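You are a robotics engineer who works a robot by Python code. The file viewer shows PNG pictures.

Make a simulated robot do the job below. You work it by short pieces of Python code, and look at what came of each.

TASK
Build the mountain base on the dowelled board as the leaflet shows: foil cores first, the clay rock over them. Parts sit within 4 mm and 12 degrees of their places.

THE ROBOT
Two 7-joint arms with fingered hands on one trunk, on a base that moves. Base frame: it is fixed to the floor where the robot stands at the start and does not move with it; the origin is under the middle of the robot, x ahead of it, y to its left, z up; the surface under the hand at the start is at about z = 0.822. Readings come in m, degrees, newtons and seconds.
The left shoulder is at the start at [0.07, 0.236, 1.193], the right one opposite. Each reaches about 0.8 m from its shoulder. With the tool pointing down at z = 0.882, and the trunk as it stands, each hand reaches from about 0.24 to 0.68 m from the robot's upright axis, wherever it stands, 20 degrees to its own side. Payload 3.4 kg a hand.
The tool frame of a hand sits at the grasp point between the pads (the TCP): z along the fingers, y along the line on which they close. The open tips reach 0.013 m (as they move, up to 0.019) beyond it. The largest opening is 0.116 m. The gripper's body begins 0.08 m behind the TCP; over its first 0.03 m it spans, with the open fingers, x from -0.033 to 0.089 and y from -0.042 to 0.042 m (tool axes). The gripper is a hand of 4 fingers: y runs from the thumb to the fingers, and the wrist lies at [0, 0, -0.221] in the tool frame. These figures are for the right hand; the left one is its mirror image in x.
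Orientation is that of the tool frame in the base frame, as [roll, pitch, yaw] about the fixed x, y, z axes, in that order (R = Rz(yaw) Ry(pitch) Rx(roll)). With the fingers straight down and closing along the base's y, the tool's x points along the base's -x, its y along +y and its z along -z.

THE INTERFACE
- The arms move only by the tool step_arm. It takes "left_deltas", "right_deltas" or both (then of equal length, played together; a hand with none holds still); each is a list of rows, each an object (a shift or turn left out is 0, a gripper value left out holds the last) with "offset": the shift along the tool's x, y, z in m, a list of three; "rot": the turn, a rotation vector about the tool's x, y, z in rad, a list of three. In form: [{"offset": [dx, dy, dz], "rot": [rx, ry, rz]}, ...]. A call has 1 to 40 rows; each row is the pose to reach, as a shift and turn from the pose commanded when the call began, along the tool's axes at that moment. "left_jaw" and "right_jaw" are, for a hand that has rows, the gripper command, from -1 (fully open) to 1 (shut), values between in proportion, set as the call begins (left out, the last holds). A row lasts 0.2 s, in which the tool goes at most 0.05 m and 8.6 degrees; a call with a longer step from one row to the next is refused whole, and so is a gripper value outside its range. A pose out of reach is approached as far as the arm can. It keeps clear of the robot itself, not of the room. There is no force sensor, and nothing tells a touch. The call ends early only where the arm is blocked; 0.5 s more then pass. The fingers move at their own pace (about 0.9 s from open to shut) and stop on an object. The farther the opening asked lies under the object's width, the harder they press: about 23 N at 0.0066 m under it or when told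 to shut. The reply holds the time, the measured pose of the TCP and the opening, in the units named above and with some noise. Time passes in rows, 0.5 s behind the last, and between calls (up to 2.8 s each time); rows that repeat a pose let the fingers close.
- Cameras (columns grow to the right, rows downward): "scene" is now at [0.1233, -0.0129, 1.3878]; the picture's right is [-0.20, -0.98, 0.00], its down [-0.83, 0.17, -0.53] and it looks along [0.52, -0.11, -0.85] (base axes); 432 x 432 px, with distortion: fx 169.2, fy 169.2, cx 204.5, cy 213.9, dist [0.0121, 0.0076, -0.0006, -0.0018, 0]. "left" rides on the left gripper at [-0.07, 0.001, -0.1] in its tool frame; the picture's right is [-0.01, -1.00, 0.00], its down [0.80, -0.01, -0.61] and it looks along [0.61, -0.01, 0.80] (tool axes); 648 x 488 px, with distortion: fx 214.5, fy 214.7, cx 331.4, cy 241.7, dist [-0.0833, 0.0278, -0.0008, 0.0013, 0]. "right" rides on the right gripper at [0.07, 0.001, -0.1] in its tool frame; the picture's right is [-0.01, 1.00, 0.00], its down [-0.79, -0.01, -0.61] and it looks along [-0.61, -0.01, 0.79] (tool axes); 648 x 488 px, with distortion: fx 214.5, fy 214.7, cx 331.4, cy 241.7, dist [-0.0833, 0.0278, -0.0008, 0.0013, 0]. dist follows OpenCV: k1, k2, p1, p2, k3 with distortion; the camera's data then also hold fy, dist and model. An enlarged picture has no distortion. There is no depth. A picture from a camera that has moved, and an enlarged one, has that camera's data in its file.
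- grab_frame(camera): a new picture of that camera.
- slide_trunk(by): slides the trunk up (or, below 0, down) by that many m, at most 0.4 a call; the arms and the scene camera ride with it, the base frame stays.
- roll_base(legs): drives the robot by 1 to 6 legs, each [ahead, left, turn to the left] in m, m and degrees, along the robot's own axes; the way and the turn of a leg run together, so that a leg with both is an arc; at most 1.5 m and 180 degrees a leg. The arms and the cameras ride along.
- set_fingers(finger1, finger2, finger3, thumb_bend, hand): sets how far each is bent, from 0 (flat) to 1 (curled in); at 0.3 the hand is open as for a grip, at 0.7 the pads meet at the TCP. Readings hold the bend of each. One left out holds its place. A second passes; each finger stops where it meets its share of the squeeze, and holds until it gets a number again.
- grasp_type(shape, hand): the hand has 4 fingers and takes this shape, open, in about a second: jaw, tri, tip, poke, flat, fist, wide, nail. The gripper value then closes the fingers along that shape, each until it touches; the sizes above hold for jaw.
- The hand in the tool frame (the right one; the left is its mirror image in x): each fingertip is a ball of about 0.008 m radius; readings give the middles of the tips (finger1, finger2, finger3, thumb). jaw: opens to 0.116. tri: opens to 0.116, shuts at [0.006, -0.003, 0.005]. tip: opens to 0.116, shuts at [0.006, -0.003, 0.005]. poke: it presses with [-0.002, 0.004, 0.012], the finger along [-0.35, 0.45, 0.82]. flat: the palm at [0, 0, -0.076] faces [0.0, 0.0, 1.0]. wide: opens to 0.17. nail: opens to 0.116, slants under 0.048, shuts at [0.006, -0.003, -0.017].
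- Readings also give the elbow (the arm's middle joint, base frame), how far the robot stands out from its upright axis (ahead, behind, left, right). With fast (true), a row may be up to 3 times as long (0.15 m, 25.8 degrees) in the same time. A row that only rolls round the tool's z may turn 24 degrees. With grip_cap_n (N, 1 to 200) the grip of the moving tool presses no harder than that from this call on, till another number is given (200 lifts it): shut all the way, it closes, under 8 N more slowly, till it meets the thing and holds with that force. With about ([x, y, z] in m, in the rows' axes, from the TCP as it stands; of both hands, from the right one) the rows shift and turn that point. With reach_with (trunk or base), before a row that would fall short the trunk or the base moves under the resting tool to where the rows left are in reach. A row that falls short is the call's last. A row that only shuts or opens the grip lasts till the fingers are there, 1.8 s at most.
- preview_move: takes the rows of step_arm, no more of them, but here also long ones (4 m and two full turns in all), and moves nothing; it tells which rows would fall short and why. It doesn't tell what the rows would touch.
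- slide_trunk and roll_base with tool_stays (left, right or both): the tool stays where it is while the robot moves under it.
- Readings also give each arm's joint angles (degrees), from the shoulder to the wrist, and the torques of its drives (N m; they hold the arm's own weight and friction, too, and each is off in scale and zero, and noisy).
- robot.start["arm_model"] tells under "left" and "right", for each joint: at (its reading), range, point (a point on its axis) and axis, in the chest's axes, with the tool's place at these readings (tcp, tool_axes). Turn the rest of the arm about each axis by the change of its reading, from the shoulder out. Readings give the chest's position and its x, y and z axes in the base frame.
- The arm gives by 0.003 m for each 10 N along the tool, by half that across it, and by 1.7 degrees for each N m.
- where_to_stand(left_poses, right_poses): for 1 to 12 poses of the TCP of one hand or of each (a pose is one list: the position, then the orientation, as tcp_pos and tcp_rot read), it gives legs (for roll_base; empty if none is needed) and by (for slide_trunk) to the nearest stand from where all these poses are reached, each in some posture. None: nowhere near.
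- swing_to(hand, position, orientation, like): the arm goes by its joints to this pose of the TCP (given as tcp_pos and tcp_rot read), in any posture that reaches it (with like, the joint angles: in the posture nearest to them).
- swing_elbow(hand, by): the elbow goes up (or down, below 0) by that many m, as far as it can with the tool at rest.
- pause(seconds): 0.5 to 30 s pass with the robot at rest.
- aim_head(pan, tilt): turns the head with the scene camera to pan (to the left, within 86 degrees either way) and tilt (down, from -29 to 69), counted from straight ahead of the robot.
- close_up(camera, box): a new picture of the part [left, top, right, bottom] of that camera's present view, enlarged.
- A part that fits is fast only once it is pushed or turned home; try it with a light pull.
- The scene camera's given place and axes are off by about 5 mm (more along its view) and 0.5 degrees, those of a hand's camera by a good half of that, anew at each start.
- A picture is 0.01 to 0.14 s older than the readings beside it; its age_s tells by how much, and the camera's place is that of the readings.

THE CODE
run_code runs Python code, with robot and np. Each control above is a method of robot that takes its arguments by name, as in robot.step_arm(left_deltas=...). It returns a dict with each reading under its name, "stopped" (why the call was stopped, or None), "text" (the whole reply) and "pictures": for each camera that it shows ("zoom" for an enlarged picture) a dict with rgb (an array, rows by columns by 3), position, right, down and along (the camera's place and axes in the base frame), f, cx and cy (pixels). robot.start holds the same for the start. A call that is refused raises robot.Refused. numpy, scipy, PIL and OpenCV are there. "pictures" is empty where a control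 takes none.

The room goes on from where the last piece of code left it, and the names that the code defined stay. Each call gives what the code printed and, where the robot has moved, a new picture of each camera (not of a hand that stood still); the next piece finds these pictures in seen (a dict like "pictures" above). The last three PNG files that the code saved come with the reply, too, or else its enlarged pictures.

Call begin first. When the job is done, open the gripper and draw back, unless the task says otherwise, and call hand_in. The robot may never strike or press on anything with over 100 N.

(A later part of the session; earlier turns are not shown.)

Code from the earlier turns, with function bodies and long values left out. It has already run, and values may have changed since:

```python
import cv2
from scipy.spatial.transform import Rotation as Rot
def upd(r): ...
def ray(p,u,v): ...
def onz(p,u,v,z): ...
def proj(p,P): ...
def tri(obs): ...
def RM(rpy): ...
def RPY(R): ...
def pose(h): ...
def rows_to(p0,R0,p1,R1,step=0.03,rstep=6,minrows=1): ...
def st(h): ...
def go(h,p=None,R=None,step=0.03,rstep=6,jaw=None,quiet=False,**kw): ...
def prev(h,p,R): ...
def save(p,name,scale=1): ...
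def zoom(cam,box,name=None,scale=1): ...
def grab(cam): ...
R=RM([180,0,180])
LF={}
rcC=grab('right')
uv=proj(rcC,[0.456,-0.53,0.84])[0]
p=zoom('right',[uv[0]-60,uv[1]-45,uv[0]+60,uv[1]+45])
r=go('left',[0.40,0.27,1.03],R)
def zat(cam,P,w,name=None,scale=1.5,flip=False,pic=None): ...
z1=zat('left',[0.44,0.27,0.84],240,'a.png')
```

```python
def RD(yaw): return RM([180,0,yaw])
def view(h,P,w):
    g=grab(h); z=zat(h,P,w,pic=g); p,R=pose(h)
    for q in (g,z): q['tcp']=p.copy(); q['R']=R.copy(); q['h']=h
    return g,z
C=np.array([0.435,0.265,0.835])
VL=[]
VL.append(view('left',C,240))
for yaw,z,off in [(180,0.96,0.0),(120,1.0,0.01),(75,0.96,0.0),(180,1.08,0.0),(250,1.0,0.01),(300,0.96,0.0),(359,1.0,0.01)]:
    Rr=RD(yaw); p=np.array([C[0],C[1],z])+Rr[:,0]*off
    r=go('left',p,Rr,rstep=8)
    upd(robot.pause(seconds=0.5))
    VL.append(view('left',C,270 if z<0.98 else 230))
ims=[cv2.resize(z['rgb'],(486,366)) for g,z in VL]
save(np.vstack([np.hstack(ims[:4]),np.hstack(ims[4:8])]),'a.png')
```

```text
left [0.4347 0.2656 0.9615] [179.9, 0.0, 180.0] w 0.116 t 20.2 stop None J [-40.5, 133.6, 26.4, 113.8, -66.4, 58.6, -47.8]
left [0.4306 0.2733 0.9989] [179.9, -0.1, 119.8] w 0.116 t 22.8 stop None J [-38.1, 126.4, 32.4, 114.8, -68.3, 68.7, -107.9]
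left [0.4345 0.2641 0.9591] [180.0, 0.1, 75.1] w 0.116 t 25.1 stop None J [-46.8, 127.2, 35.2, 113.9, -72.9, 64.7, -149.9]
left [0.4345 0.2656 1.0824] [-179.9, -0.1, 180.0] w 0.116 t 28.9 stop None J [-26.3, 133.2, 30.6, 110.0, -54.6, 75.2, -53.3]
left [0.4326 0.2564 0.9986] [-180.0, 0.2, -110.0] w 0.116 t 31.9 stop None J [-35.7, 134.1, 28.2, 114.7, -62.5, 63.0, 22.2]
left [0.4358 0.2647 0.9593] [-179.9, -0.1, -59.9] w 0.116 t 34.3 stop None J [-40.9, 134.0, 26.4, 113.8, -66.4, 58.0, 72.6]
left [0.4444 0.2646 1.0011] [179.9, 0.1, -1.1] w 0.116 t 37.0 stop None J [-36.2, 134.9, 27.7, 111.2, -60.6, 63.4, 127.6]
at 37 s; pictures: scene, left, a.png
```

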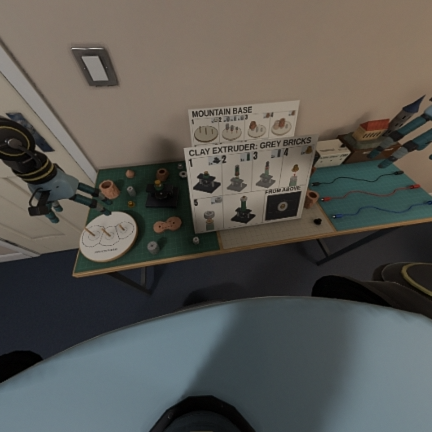

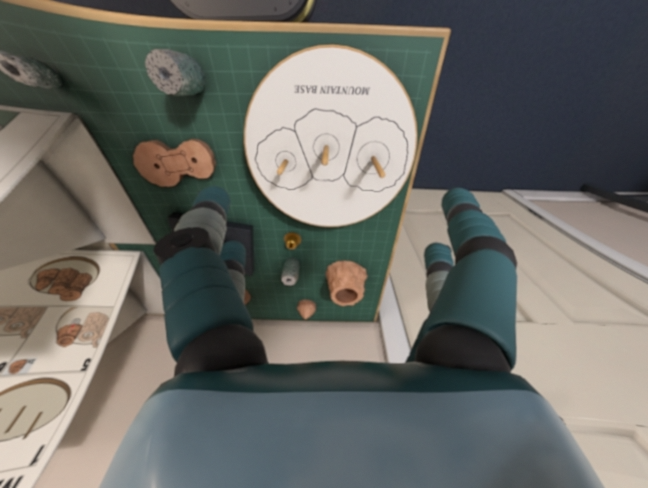

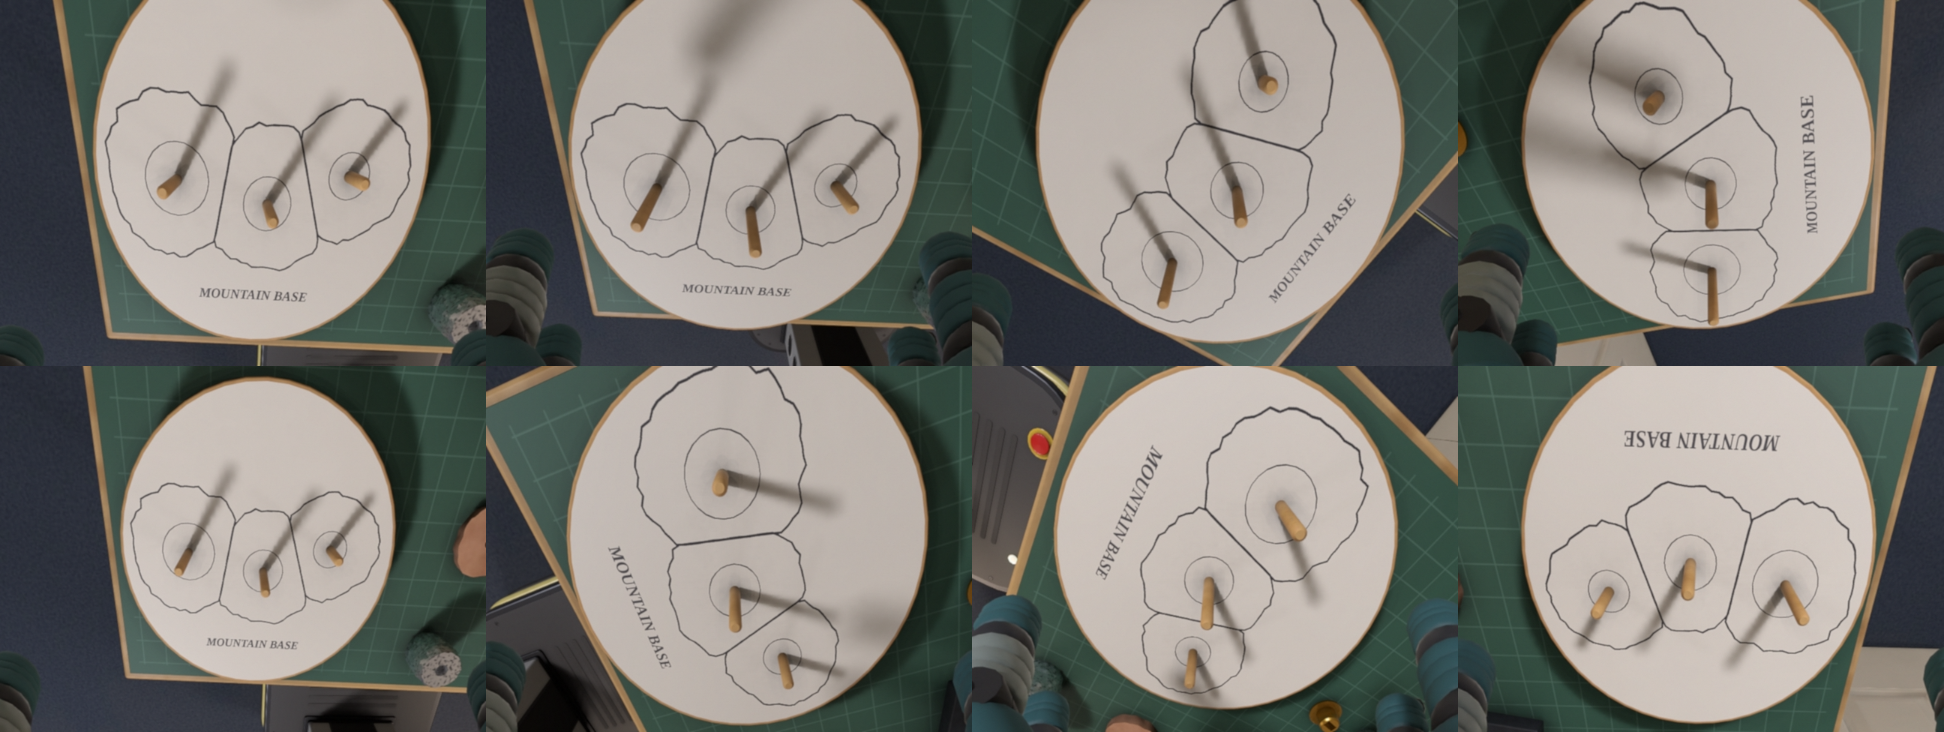

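```python
from scipy.optimize import least_squares
CAL={'left':np.zeros(6),'right':np.zeros(6)}
def cal(p,x=None):
    """corrected camera: x = shift (camera axes), rotvec (camera axes)"""
    if x is None: x=CAL[p['h']]
    M=np.array([p['right'],p['down'],p['along']],float).T
    U,_,Vt=np.linalg.svd(M);M=U@Vt
    q=dict(p);q['position']=np.array(p['position'])+M@x[:3]
    M2=M@Rot.from_rotvec(x[3:6]).as_matrix()
    q['right'],q['down'],q['along']=M2.T
    return q
def ortho(p,c,z,half=0.11,res=0.00025):
    n=int(round(2*half/res))
    jj,ii=np.meshgrid(np.arange(n),np.arange(n))
    X=c[0]+half-ii*res;Y=c[1]+half-jj*res
    P=np.stack([X.ravel(),Y.ravel(),np.full(X.size,z)],1)
    uv=projf(p,P).astype(np.float32).reshape(n,n,2)
    return cv2.remap(p['rgb'],uv[...,0],uv[...,1],cv2.INTER_CUBIC)
def projf(p,P):
    P=np.atleast_2d(np.array(P,float))-np.array(p['position'])
    M=np.array([p['right'],p['down'],p['along']]).T
    c=P@np.linalg.inv(M).T
    x=c[:,0]/c[:,2];y=c[:,1]/c[:,2]
    d=p.get('dist')
    if d is not None:
        r2=x*x+y*y;k=1+d[0]*r2+d[1]*r2*r2+d[4]*r2**3
        x,y=x*k+2*d[2]*x*y+d[3]*(r2+2*x*x),y*k+d[2]*(r2+2*y*y)+2*d[3]*x*y
    return np.stack([p['f']*x+p['cx'],p.get('fy',p['f'])*y+p['cy']],1)
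def o2w(c,z,j,i,half=0.11,res=0.00025): return np.array([c[0]+half-i*res,c[1]+half-j*res,z])
def lines(im):
    g=cv2.cvtColor(im,cv2.COLOR_RGB2GRAY).astype(np.float32)
    cl=cv2.morphologyEx(g,cv2.MORPH_CLOSE,np.ones((9,9)))
    b=(cl-g)/np.maximum(cl,1)
    sat=(im[...,0].astype(float)-im[...,2])/np.maximum(im[...,0],1)
    bad=(sat>0.25)|(cl<90)
    bad=cv2.dilate(bad.astype(np.uint8),np.ones((11,11)))>0
    b[bad]=0
    return b
def calib(V,h,zb,iters=3,x0=None,show=None):
    x=np.zeros(6) if x0 is None else x0.copy()
    for it in range(iters):
        O=[ortho(cal(z,x),C,zb) for g,z in V];L=[lines(o) for o in O]
        ref=0
        pts=cv2.goodFeaturesToTrack(cv2.GaussianBlur(L[ref],(0,0),2),60,0.03,25,blockSize=15)[:,0].astype(int)
        obs=[]
        for k in range(len(V)):
            W=np.eye(2,3,dtype=np.float32)
            for s in ([10,5,2] if it==0 else [3,1.5]):
                try: cc,W=cv2.findTransformECC(cv2.GaussianBlur(L[ref],(0,0),s),cv2.GaussianBlur(L[k],(0,0),s),W,cv2.MOTION_AFFINE,(3,60,1e-6),None,1)
                except Exception as e: cc=0
            Lk=cv2.GaussianBlur(cv2.warpAffine(L[k],W,L[k].shape[::-1],flags=cv2.INTER_LINEAR|cv2.WARP_INVERSE_MAP),(0,0),1.2);Lr=cv2.GaussianBlur(L[ref],(0,0),1.2)
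            for n,(j,i) in enumerate(pts):
                if min(i,j)<40 or max(i,j)>830: continue
                m=cv2.matchTemplate(Lk[i-30:i+31,j-30:j+31],Lr[i-24:i+25,j-24:j+25],cv2.TM_CCOEFF_NORMED)
                a,b=np.unravel_index(m.argmax(),m.shape)
                if m.max()<0.85 or min(a,b)==0 or max(a,b)==12: continue
                da=0.5*(m[a-1,b]-m[a+1,b])/(m[a-1,b]-2*m[a,b]+m[a+1,b]);db=0.5*(m[a,b-1]-m[a,b+1])/(m[a,b-1]-2*m[a,b]+m[a,b+1])
                jj,ii=W@np.array([j+b+db-6,i+a+da-6,1])
                obs.append((k,n,projf(cal(V[k][1],x),o2w(C,zb,jj,ii))[0]))
        ids=sorted(set(o[1] for o in obs));nv=len(V)
        K=np.array([o[0] for o in obs]);N=np.array([ids.index(o[1]) for o in obs]);UV=np.array([o[2] for o in obs])
        def world(v):
            Pw=np.zeros((len(obs),2))
            for k in range(nv):
                q=cal(V[k][1],v[:6]+v[7+6*k:13+6*k]);m=K==k
                w=np.outer((UV[m,0]-q['cx'])/q['f'],q['right'])+np.outer((UV[m,1]-q['cy'])/q['f'],q['down'])+q['along']
                Pw[m]=(q['position']+w*((v[6]-q['position'][2])/w[:,2])[:,None])[:,:2]
            return Pw
        def res(v):
            Pw=world(v);mean=np.array([Pw[N==n].mean(0) for n in range(len(ids))])
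            pr=v[7:].reshape(-1,6)/np.array([3e-4]*3+[1.2e-3]*3)
            return np.concatenate([((Pw-mean[N])/1.5e-4).ravel(),pr.ravel(),v[:6]/np.array([0.004]*3+[0.008]*3)])
        s=least_squares(res,np.concatenate([x,[zb],np.zeros(6*nv)]),x_scale=1e-3,loss='soft_l1')
        x=s.x[:6];zb=s.x[6]
        cov=np.linalg.inv(s.jac.T@s.jac)
        print(len(obs),np.bincount(K),'x',x,'zb',round(zb,4),'rms mm',np.sqrt(np.mean(s.fun[:2*len(obs)]**2))*0.15,'sd',np.sqrt(np.diag(cov))[:7])
    print(s.x[7:].reshape(-1,6)*1000)
    return x,zb,s.x[7:].reshape(-1,6)
xL,zb,dL=calib(VL,'left',0.835)
CAL['left']=xL
O=[ortho(cal(z,xL+dL[k]),C,zb) for k,(g,z) in enumerate(VL)]
BOARD=np.median(np.array(O),0).astype(np.uint8)
save(BOARD,'a.png')
```

```text
420 [58 54 50 52 54 49 51 52] x [-0.0023 -0.      0.0002  0.0038 -0.0022  0.0001] zb 0.8564 rms mm 0.04552835887836368 sd [0.0005 0.0024 0.0032 0.0008 0.0044 0.0058 0.0041]
434 [60 56 49 50 57 53 54 55] x [-0.0023 -0.      0.0002  0.0038 -0.0023  0.    ] zb 0.8563 rms mm 0.048425678619936026 sd [0.0005 0.0024 0.0032 0.0008 0.0044 0.0057 0.0041]
434 [60 57 49 51 57 51 54 55] x [-0.0023 -0.      0.0002  0.0037 -0.0022  0.0001] zb 0.8563 rms mm 0.05231570058191107 sd [0.0005 0.0024 0.0032 0.0008 0.0044 0.0057 0.0041]
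[[-0.0515  0.1807 -0.0414 -0.1508 -0.3542  0.6067]
 [ 0.8696 -0.0542  0.1158 -0.4243  0.9468 -0.0227]
 [-0.0057 -0.1759 -0.0986  0.4043 -0.1011  0.3064]
 [-0.3623  1.0031  0.4825 -0.1311 -0.3377  0.0884]
 [-0.0881  0.0636  0.1014 -0.4836 -0.536  -0.5593]
 [ 0.5295 -0.7022  0.1968  0.7161  1.1703 -0.17  ]
 [-0.2942  0.1128 -0.296  -0.2942 -0.7193  0.2574]
 [ 0.0264 -0.1433 -0.7184  0.5403  0.2474 -0.5212]]
at 37 s; pictures: a.png
```

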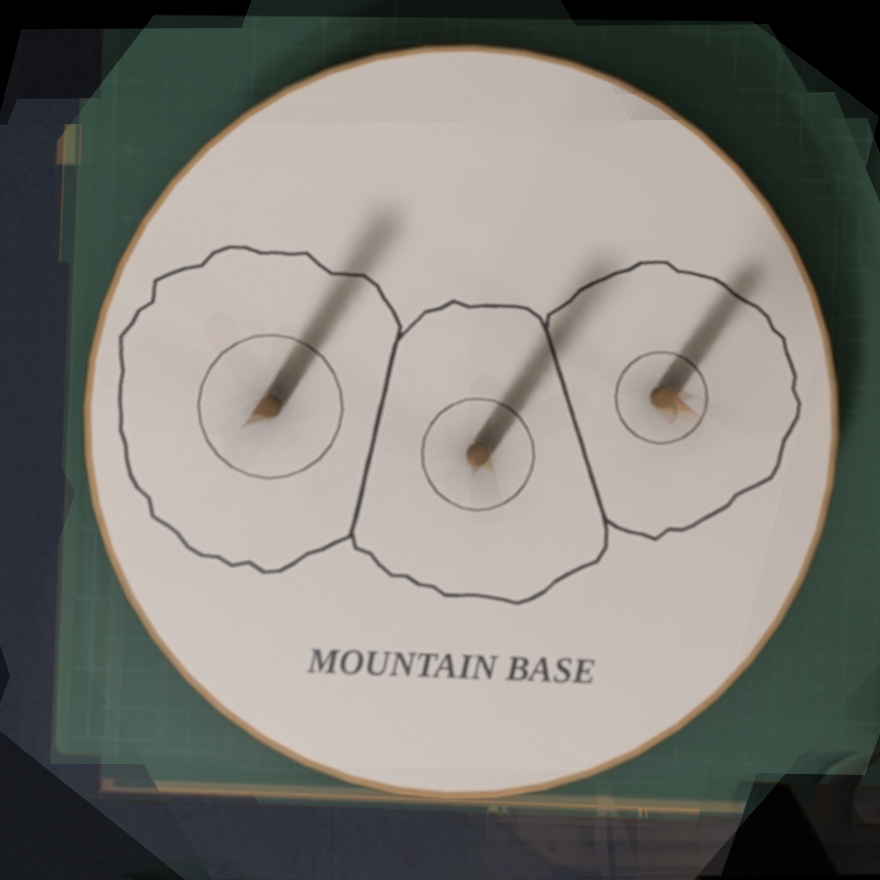

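```python
a=[];b=[]
for i in range(8):
    r=upd(robot.pause(seconds=0.5));a.append(r['left_tcp_pos']+r['left_tcp_rot']); 
    g=robot.grab_frame(camera='left'); b.append(g['pictures']['left']['position'])
print(np.array(a));print(np.array(b));print(g.keys());print(g['text'])
```

```text
[[  0.4445   0.2647   1.0011 179.9      0.1     -1.1   ]
 [  0.4446   0.2647   1.0011 179.9      0.1     -1.1   ]
 [  0.4445   0.2647   1.0011 179.9      0.1     -1.1   ]
 [  0.4446   0.2647   1.0011 179.9      0.1     -1.1   ]
 [  0.4446   0.2647   1.0011 179.9      0.1     -1.1   ]
 [  0.4446   0.2647   1.0011 179.9      0.1     -1.1   ]
 [  0.4446   0.2647   1.0011 179.9      0.1     -1.1   ]
 [  0.4446   0.2647   1.0011 179.9      0.1     -1.1   ]]
[[0.3759 0.2653 1.0996]
 [0.3759 0.2653 1.0996]
 [0.3759 0.2653 1.0996]
 [0.3759 0.2653 1.0996]
 [0.3759 0.2653 1.0996]
 [0.3759 0.2653 1.0996]
 [0.3759 0.2653 1.0996]
 [0.3759 0.2653 1.0996]]
dict_keys(['stopped', 'text', 'taken', 'pictures'])
taken
at 42 s; pictures: scene
```

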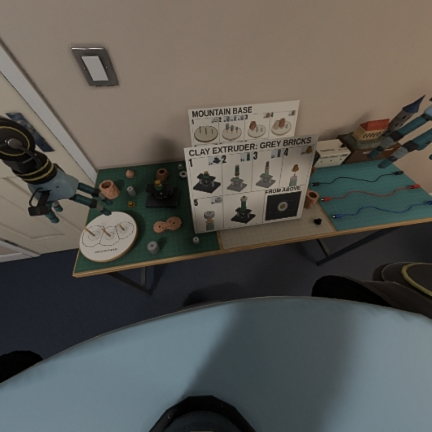

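```python
for g,z in VL:
    M=np.array([z['right'],z['down'],z['along']]).T
    print(z['R'].T@(z['position']-z['tcp'])*1000, z['R'].T@z['along'], z['R'].T@z['right'], np.array(g['position'])-z['position'])
```

```text
[-70.0259   0.4    -99.8224] [ 0.6076 -0.006   0.7942] [-0.0098 -1.     -0.    ] [0. 0. 0.]
[-69.572    0.1719 -98.4786] [ 0.6069 -0.0062  0.7947] [-0.0092 -1.     -0.0008] [0. 0. 0.]
[-69.2342  -0.4081 -99.6219] [ 0.6064 -0.0044  0.7952] [-0.0082 -1.      0.0008] [0. 0. 0.]
[ -70.8838   -0.1225 -100.0764] [ 0.6077 -0.0054  0.794 ] [-0.0094 -0.9999  0.0005] [0. 0. 0.]
[-69.8305  -0.0473 -97.1221] [ 0.6061 -0.0049  0.7954] [-0.0099 -1.      0.0014] [0. 0. 0.]
[-67.9084   1.6709 -99.0608] [ 0.6079 -0.007   0.7941] [-0.0063 -0.9999 -0.004 ] [0. 0. 0.]
[-69.2549   1.08   -99.5231] [ 0.6068 -0.0048  0.7949] [-0.0102 -1.      0.0017] [0. 0. 0.]
[-68.7688   0.9887 -98.3785] [ 0.6064 -0.0038  0.7951] [-0.0064 -1.      0.0002] [0. 0. 0.]
at 42 s; pictures: none, as the robot has not moved
```

```python
def jaw(h,v,n=3,**kw):
    return upd(robot.step_arm(**{h+'_deltas':[{'offset':[0,0,0]}]*n,h+'_jaw':v},**kw))
pics=[]
for sh in ['tri','tip','jaw']:
    upd(robot.grasp_type(shape=sh,hand='left'))
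    for v in [-1,-0.3,0.2,0.5,0.8]:
        r=jaw('left',v,2)
        print(sh,v,r['left_width'],(np.array(r['left_fingertips'])*1000).round(1).tolist())
        if v in(0.2,0.8): pics.append(cv2.resize(grab('left')['rgb'],(486,366)))
jaw('left',-1)
save(np.vstack([np.hstack(pics[0::2]),np.hstack(pics[1::2])]),'a.png')
```

```text
tri -1 0.116 [[-19.1, 66.1, 4.5], [18.9, 65.7, 5.7], [19.1, -65.7, 5.2], [-19.7, -66.0, 4.9]]
tri -0.3 0.0757 [[-19.0, 45.1, 4.9], [19.0, 45.0, 5.3], [18.6, -44.9, 5.7], [-19.0, -45.4, 5.0]]
tri 0.2 0.0467 [[-19.1, 30.6, 4.7], [19.8, 30.7, 4.6], [18.6, -31.3, 5.1], [-18.5, -31.3, 4.6]]
tri 0.5 0.0294 [[-18.6, 21.9, 4.5], [18.6, 22.5, 4.1], [19.0, -21.5, 3.9], [-19.3, -23.3, 3.6]]
tri 0.8 0.0105 [[-19.1, 9.0, 2.4], [18.9, 9.8, 4.3], [19.9, -10.3, 2.4], [-19.4, -11.7, 3.7]]
tip -1 0.1157 [[-19.1, 66.0, 4.8], [19.1, 66.2, 5.1], [18.5, -66.0, 5.1], [-18.5, -65.3, 5.1]]
tip -0.3 0.0763 [[-18.7, 44.9, 4.6], [19.1, 44.8, 4.7], [18.8, -45.2, 5.3], [-18.9, -46.3, 5.2]]
tip 0.2 0.0454 [[-18.7, 29.6, 5.3], [19.5, 29.0, 4.0], [19.0, -29.7, 4.8], [-19.3, -31.1, 4.7]]
tip 0.5 0.0282 [[-18.2, 20.6, 4.4], [18.3, 22.1, 3.8], [18.9, -22.2, 3.1], [-18.8, -21.8, 5.3]]
tip 0.8 0.0099 [[-18.3, 12.3, 3.6], [18.5, 11.7, 4.9], [18.6, -12.0, 4.8], [-19.0, -13.6, 5.8]]
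jaw -1 0.1155 [[-19.2, 65.1, 5.8], [19.6, 65.5, 5.0], [19.1, -66.1, 4.5], [-19.1, -66.3, 5.3]]
jaw -0.3 0.0737 [[-19.1, 44.8, 5.3], [18.5, 45.3, 3.9], [18.7, -45.8, 4.2], [-19.1, -44.4, 4.8]]
jaw 0.2 0.0462 [[-18.7, 31.1, 4.6], [19.0, 30.0, 3.7], [19.3, -30.6, 3.8], [-18.6, -30.5, 4.9]]
jaw 0.5 0.0286 [[-19.6, 22.2, 3.5], [19.1, 21.7, 4.2], [19.0, -22.8, 4.2], [-19.1, -22.2, 5.7]]
jaw 0.8 0.0133 [[-19.3, 13.9, 3.8], [19.5, 13.0, 4.1], [18.9, -12.9, 3.9], [-19.5, -13.3, 4.0]]
at 65 s; pictures: scene, a.png
```

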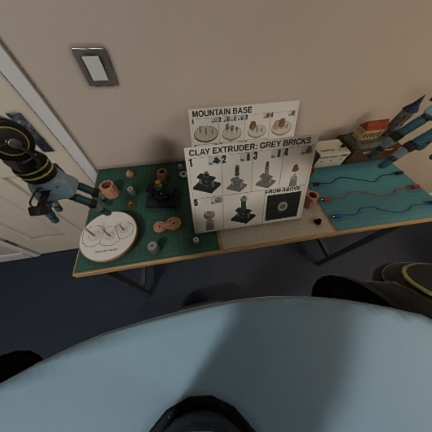

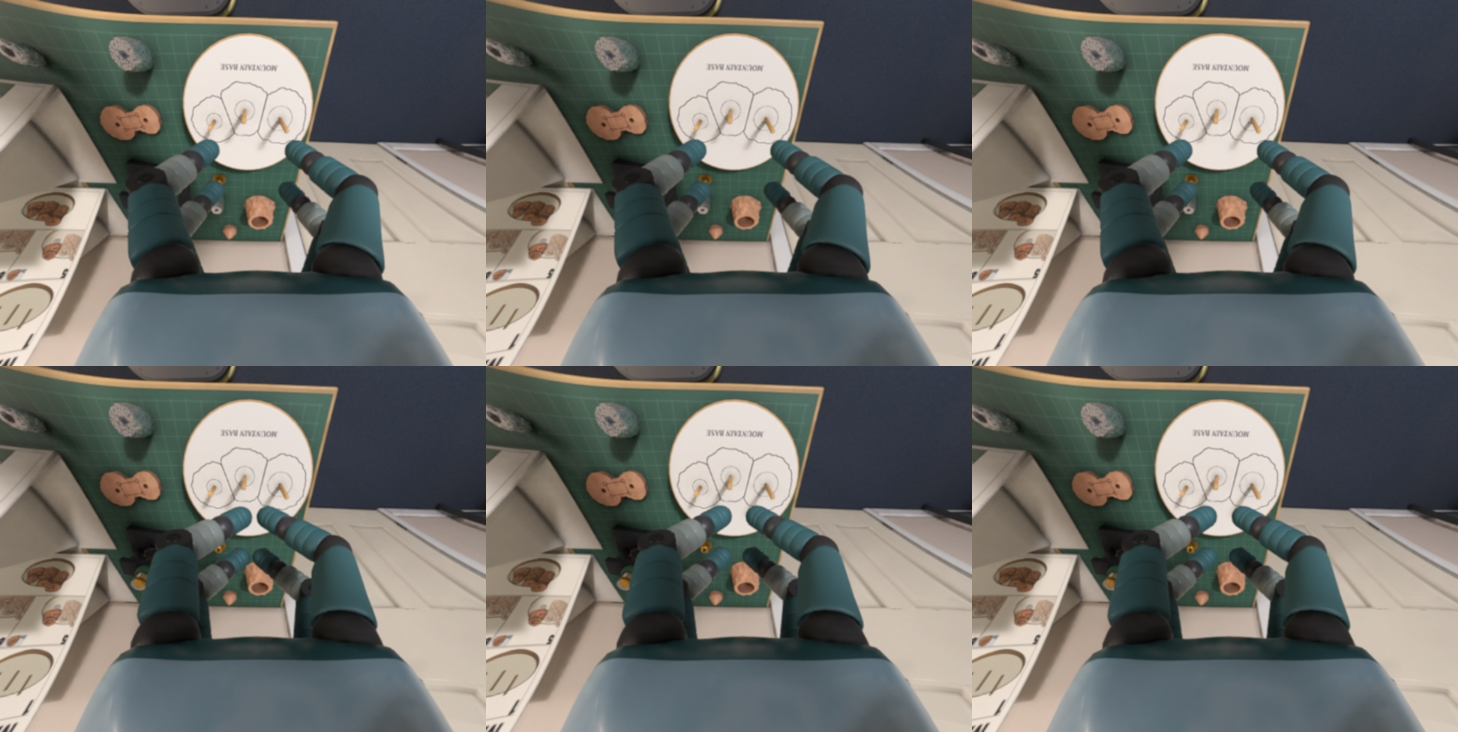

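```python
for yaw,p,tilt in [(0,[0.50,0.26,1.02],(0,0)),(0,[0.50,0.17,1.02],(0,0)),(0,[0.36,0.17,0.98],(0,0)),(0,[0.40,0.27,0.97],(0,25)),(0,[0.42,0.33,0.97],(-25,0)),(0,[0.42,0.22,0.97],(25,0)),(0,[0.40,0.27,0.98],(0,-15))]:
    Rr=RM([tilt[0],tilt[1],0])@RD(yaw)
    r=go('left',p,Rr,rstep=8)
    upd(robot.pause(seconds=0.5))
    VL.append(view('left',[C[0],C[1],0.856],280))
ims=[cv2.resize(g['rgb'],(486,366)) for g,z in VL[7:]]
save(np.vstack([np.hstack(ims[:4]),np.hstack(ims[4:8])]),'a.png')
```

```text
left [0.4989 0.2601 1.0212] [179.9, -0.1, -0.2] w 0.116 t 65.8 stop None J [-45.1, 139.6, 36.2, 96.0, -57.3, 68.9, 123.3]
left [0.5001 0.1702 1.0198] [-179.9, 0.0, 0.4] w 0.116 t 67.5 stop None J [-54.7, 147.0, 50.7, 94.5, -61.1, 71.8, 137.0]
left [0.3596 0.1704 0.9797] [-179.8, 0.0, -0.1] w 0.116 t 69.6 stop None J [-45.8, 134.1, 44.6, 130.6, -73.0, 64.2, 158.7]
left [0.3985 0.2704 0.9707] [179.6, 25.2, -0.1] w 0.116 t 71.5 stop None J [-57.5, 133.6, 41.8, 97.6, -54.3, 85.8, 123.4]
left [0.4209 0.3303 0.9692] [155.4, -0.3, -0.2] w 0.116 t 73.6 stop None J [-44.1, 99.3, 35.2, 105.5, -61.8, 71.3, 104.5]
left [0.4199 0.2185 0.971 ] [-155.2, 0.0, 0.3] w 0.116 t 76.1 stop None J [-59.2, 146.8, 51.2, 113.2, -81.9, 85.5, 159.8]
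left [0.3994 0.2714 0.98  ] [179.9, -15.0, -0.2] w 0.116 t 78.9 stop None J [-42.3, 103.7, 39.0, 135.5, -98.5, 71.4, 147.1]
at 79 s; pictures: scene, left, a.png
```

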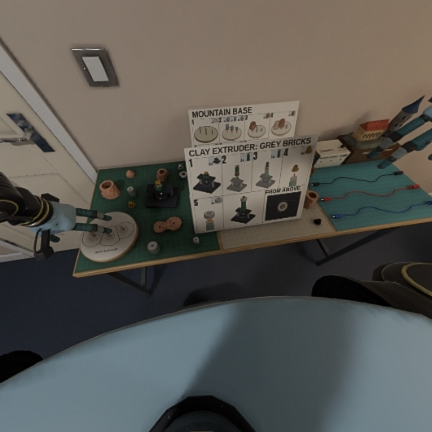

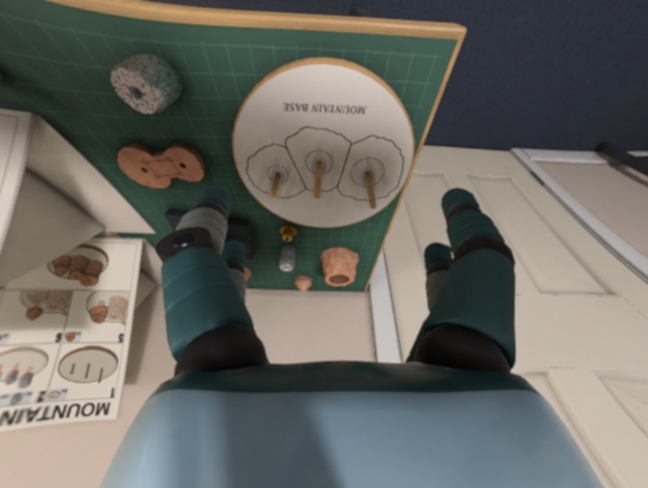

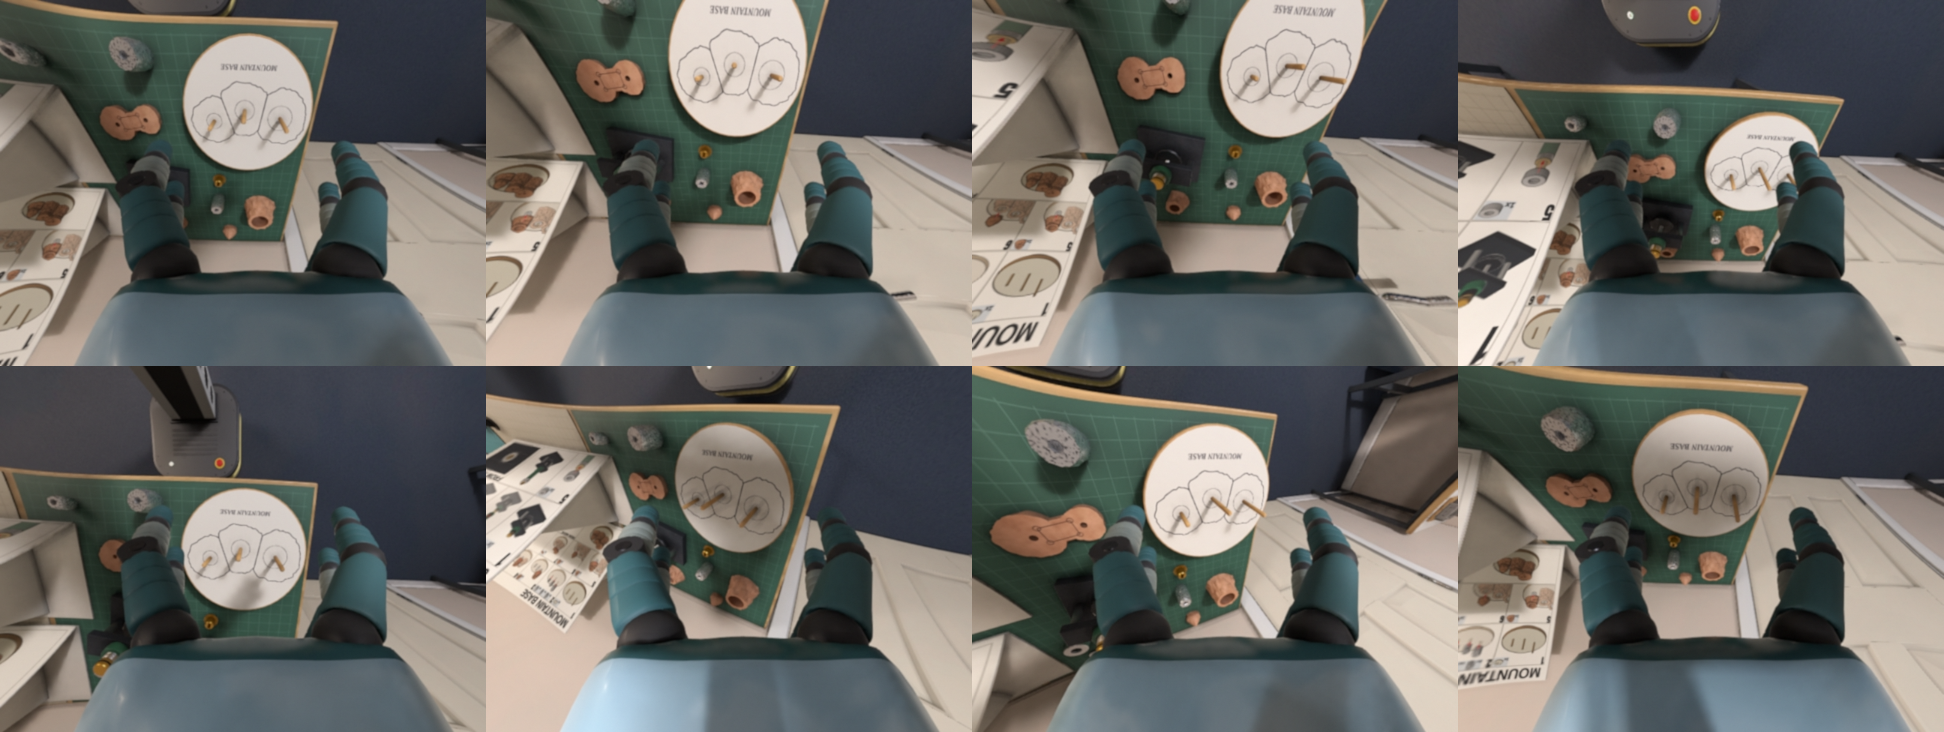

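```python
MOUNT={}
def camR(p):
    M=np.array([p['right'],p['down'],p['along']],float).T
    U,_,Vt=np.linalg.svd(M);return U@Vt
def setmount(h,V):
    t=np.array([z['R'].T@(z['position']-z['tcp']) for g,z in V]);Rm=Rot.from_matrix([z['R'].T@camR(z) for g,z in V])
    MOUNT[h]=(t.mean(0),Rm.mean().as_matrix());print(t.mean(0),t.std(0),np.degrees((Rm.mean().inv()*Rm).as_rotvec().std(0)))
setmount('left',VL)
def cal(p,x=None):
    h=p['h']
    if x is None: x=CAL[h]+p.get('dx',0)
    M=camR(p);pos=np.array(p['position'],float)
    if h in MOUNT:
        pos=0.5*(pos+p['tcp']+p['R']@MOUNT[h][0])
        M=M@Rot.from_rotvec(0.5*Rot.from_matrix(M.T@p['R']@MOUNT[h][1]).as_rotvec()).as_matrix()
    q=dict(p);q['position']=pos+M@x[:3]
    q['right'],q['down'],q['along']=(M@Rot.from_rotvec(x[3:6]).as_matrix()).T
    return q
xL,zb,dL=calib(VL,'left',0.856,iters=2,x0=xL)
CAL['left']=xL
for k,(g,z) in enumerate(VL): g['dx']=z['dx']=dL[k]
O=[ortho(cal(z),C,zb) for k,(g,z) in enumerate(VL)]
BOARD=np.median(np.array(O),0).astype(np.uint8);LB=np.median(np.array([lines(o) for o in O]),0).astype(np.float32)
def fitcirc(pts):
    pts=np.array(pts,float);c0=pts.mean(0)
    s=least_squares(lambda v:np.linalg.norm(pts-v[:2],axis=1)-v[2],[*c0,np.linalg.norm(pts-c0,axis=1).mean()],loss='soft_l1',f_scale=0.01*np.linalg.norm(pts-c0,axis=1).mean())
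    return s.x,np.std(s.fun)
from scipy.ndimage import map_coordinates
D=[]
for (j,i,r) in [(270.5,406,72),(478,454,56),(661,397,46)]:
    pts=[]
    for a in np.linspace(0,2*np.pi,90,endpoint=False):
        rr=np.arange(r-9,r+9,0.25);v=map_coordinates(cv2.GaussianBlur(LB,(0,0),1),[i+rr*np.sin(a),j+rr*np.cos(a)],order=3)
        q=rr[v.argmax()];pts.append([j+q*np.cos(a),i+q*np.sin(a)])
    c,e=fitcirc(pts);D.append(o2w(C,zb,c[0],c[1]));print(D[-1],'dia',c[2]*0.5,e)
D=np.array(D);print(np.linalg.norm(D[0]-D[1]),np.linalg.norm(D[1]-D[2]))
ims=[]
for k in [1,3,7,12,13,14]:
    z=cal(VL[k][1]);im=cv2.resize(z['rgb'],None,fx=2,fy=2,interpolation=cv2.INTER_CUBIC)
    for d in D:
        for hh in np.arange(0,0.0701,0.01):
            uv=projf(z,d+[0,0,hh])[0]*2+0.5;cv2.circle(im,tuple(int(round(a)) for a in uv),2,(255,0,0) if round(hh*100)%5 else (0,0,255),-1)
    c=(projf(z,D[1]+[0,0,0.02])[0]*2).astype(int);im=cv2.copyMakeBorder(im,400,400,400,400,0)
    ims.append(im[c[1]+400-300:c[1]+400+300,c[0]+400-330:c[0]+400+330])
save(np.vstack([np.hstack(ims[:3]),np.hstack(ims[3:])]),'a.png')
```

```text
[-0.0693  0.0009 -0.0989] [0.0008 0.0007 0.0008] [0.0612 0.0563 0.0912]
743 [60 57 50 51 57 53 54 55 55 55 35 55 19 54 33] x [-0.002   0.     -0.001   0.0029 -0.0025 -0.0003] zb 0.8558 rms mm 0.06336728084670387 sd [0.0002 0.0004 0.0005 0.0006 0.0011 0.0014 0.0005]
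712 [58 55 47 49 55 50 52 53 53 53 33 53 19 52 30] x [-0.002   0.     -0.001   0.0029 -0.0026 -0.0002] zb 0.8558 rms mm 0.06820342940111915 sd [0.0002 0.0004 0.0005 0.0006 0.0011 0.0014 0.0005]
[[-0.2038  0.6338 -0.7439 -0.3087 -0.5619  0.0767]
 [ 0.7215 -0.2843  0.3403 -0.0976  1.1429  0.1883]
 [ 0.0507  0.1507 -0.3114 -0.1454 -0.026   0.9892]
 [-0.1552  1.0355 -0.1069  0.1204  0.0737  0.0992]
 [-0.1273 -0.1922  0.0751  0.4398 -0.8374 -1.2947]
 [ 0.2378 -0.1582  0.3334  0.256   0.4538  1.1571]
 [-0.6858  0.1506 -0.4943  0.2756 -0.4209 -0.2591]
 [-0.0421 -0.0726 -0.4601  0.4962 -0.4168  0.5514]
 [-0.0806  0.0345 -0.0123 -0.0651  0.3026 -0.6776]
 [ 0.0031 -0.3265  0.2304 -0.3148 -0.4443 -0.0798]
 [-0.0805 -0.1754  0.1625  0.0071 -0.3175 -0.9411]
 [ 0.1471  0.136   0.1949 -0.3082 -0.1862  0.0533]
 [ 0.0601 -0.0619  0.1732 -0.5505 -0.3501 -0.2818]
 [ 0.1007 -0.1698 -0.1573  0.658   2.9411  0.0563]
 [ 0.0861  0.2116  0.093  -0.3374  0.5116  0.2513]]
[0.4436 0.3081 0.8558] dia 35.890596495111964 0.21584656332805324
[0.4315 0.2558 0.8558] dia 27.89774568412524 0.20277662689406153
[0.4458 0.2096 0.8558] dia 22.833571382779624 1.8027111424405067
0.05360511616376102 0.04836484541522281
at 79 s; pictures: a.png
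```

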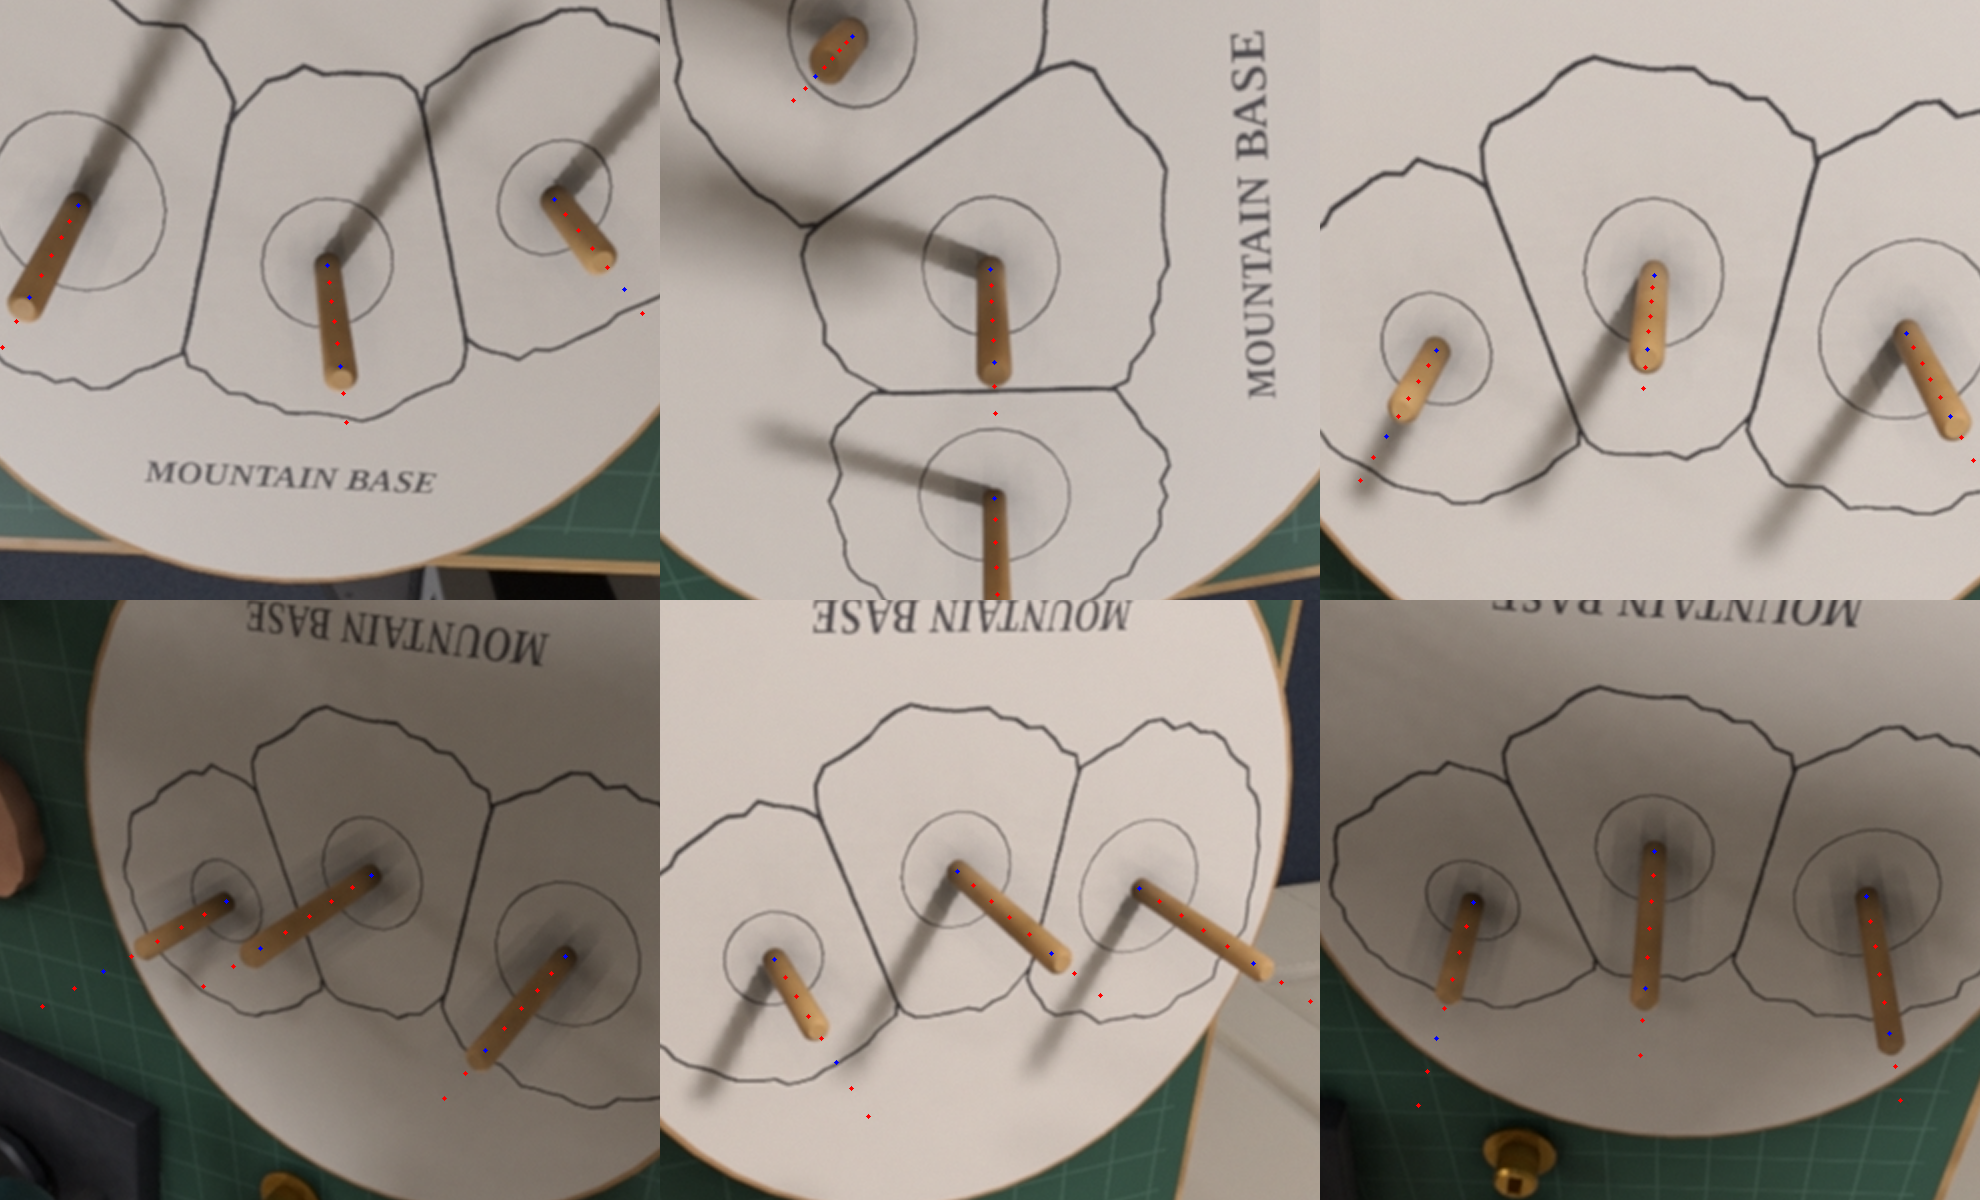

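```python
DH=[0.055,0.055,0.037]
def look(h,p,R,targets,w=130,rstep=8):
    go(h,p,R,rstep=rstep); upd(robot.pause(seconds=0.5))
    g=grab(h);pp,RR=pose(h);out={}
    g.update(tcp=pp,R=RR,h=h);out['g']=g
    for n,P in targets.items():
        uv=projf(g,P)[0]
        if not(10<uv[0]<638 and 10<uv[1]<478): continue
        z=zat(h,P,w[n] if isinstance(w,dict) else w,pic=g);z.update(tcp=pp,R=RR,h=h);out[n]=z
    return out
T={'big':[0.362,0.11,0.85],'small':[0.363,-0.034,0.84],'plat':[0.451,0.064,0.83]}
A=[]
A.append(look('left',[0.42,0.11,0.96],RD(0),T,{'big':130,'small':110,'plat':170}))
A.append(look('left',[0.35,0.06,0.95],RD(0),T,{'big':130,'small':110,'plat':170}))
A.append(look('left',[0.36,-0.02,0.95],RD(0),T,{'big':130,'small':110,'plat':170}))
def sheet(rows,name,size=(486,366)):
    n=max(len(r) for r in rows);out=[]
    for r in rows:
        r=[cv2.resize(i['rgb'] if isinstance(i,dict) else i,size,interpolation=cv2.INTER_AREA) for i in r]
        r+= [np.zeros_like(r[0])]*(n-len(r));out.append(np.hstack(r))
    save(np.vstack(out),name)
sheet([[a[n] for a in A if n in a] for n in T],'a.png',(648,488))
```

```text
left [0.4193 0.1085 0.9601] [-179.7, -0.1, 0.3] w 0.116 t 81.4 stop None J [-63.9, 146.6, 58.7, 112.2, -75.1, 67.8, 160.2]
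left [0.3968 0.0929 0.9574] [179.9, 0.0, 0.3] w 0.116 t 82.9 stop None J [-66.3, 146.6, 61.9, 116.3, -78.0, 68.6, 166.1]
left [0.3956 0.093  0.9569] [179.9, 0.0, 0.3] w 0.116 t 84.1 stop None J [-66.2, 146.7, 61.8, 116.5, -78.0, 68.5, 166.3]
at 85 s; pictures: scene, left, a.png
```

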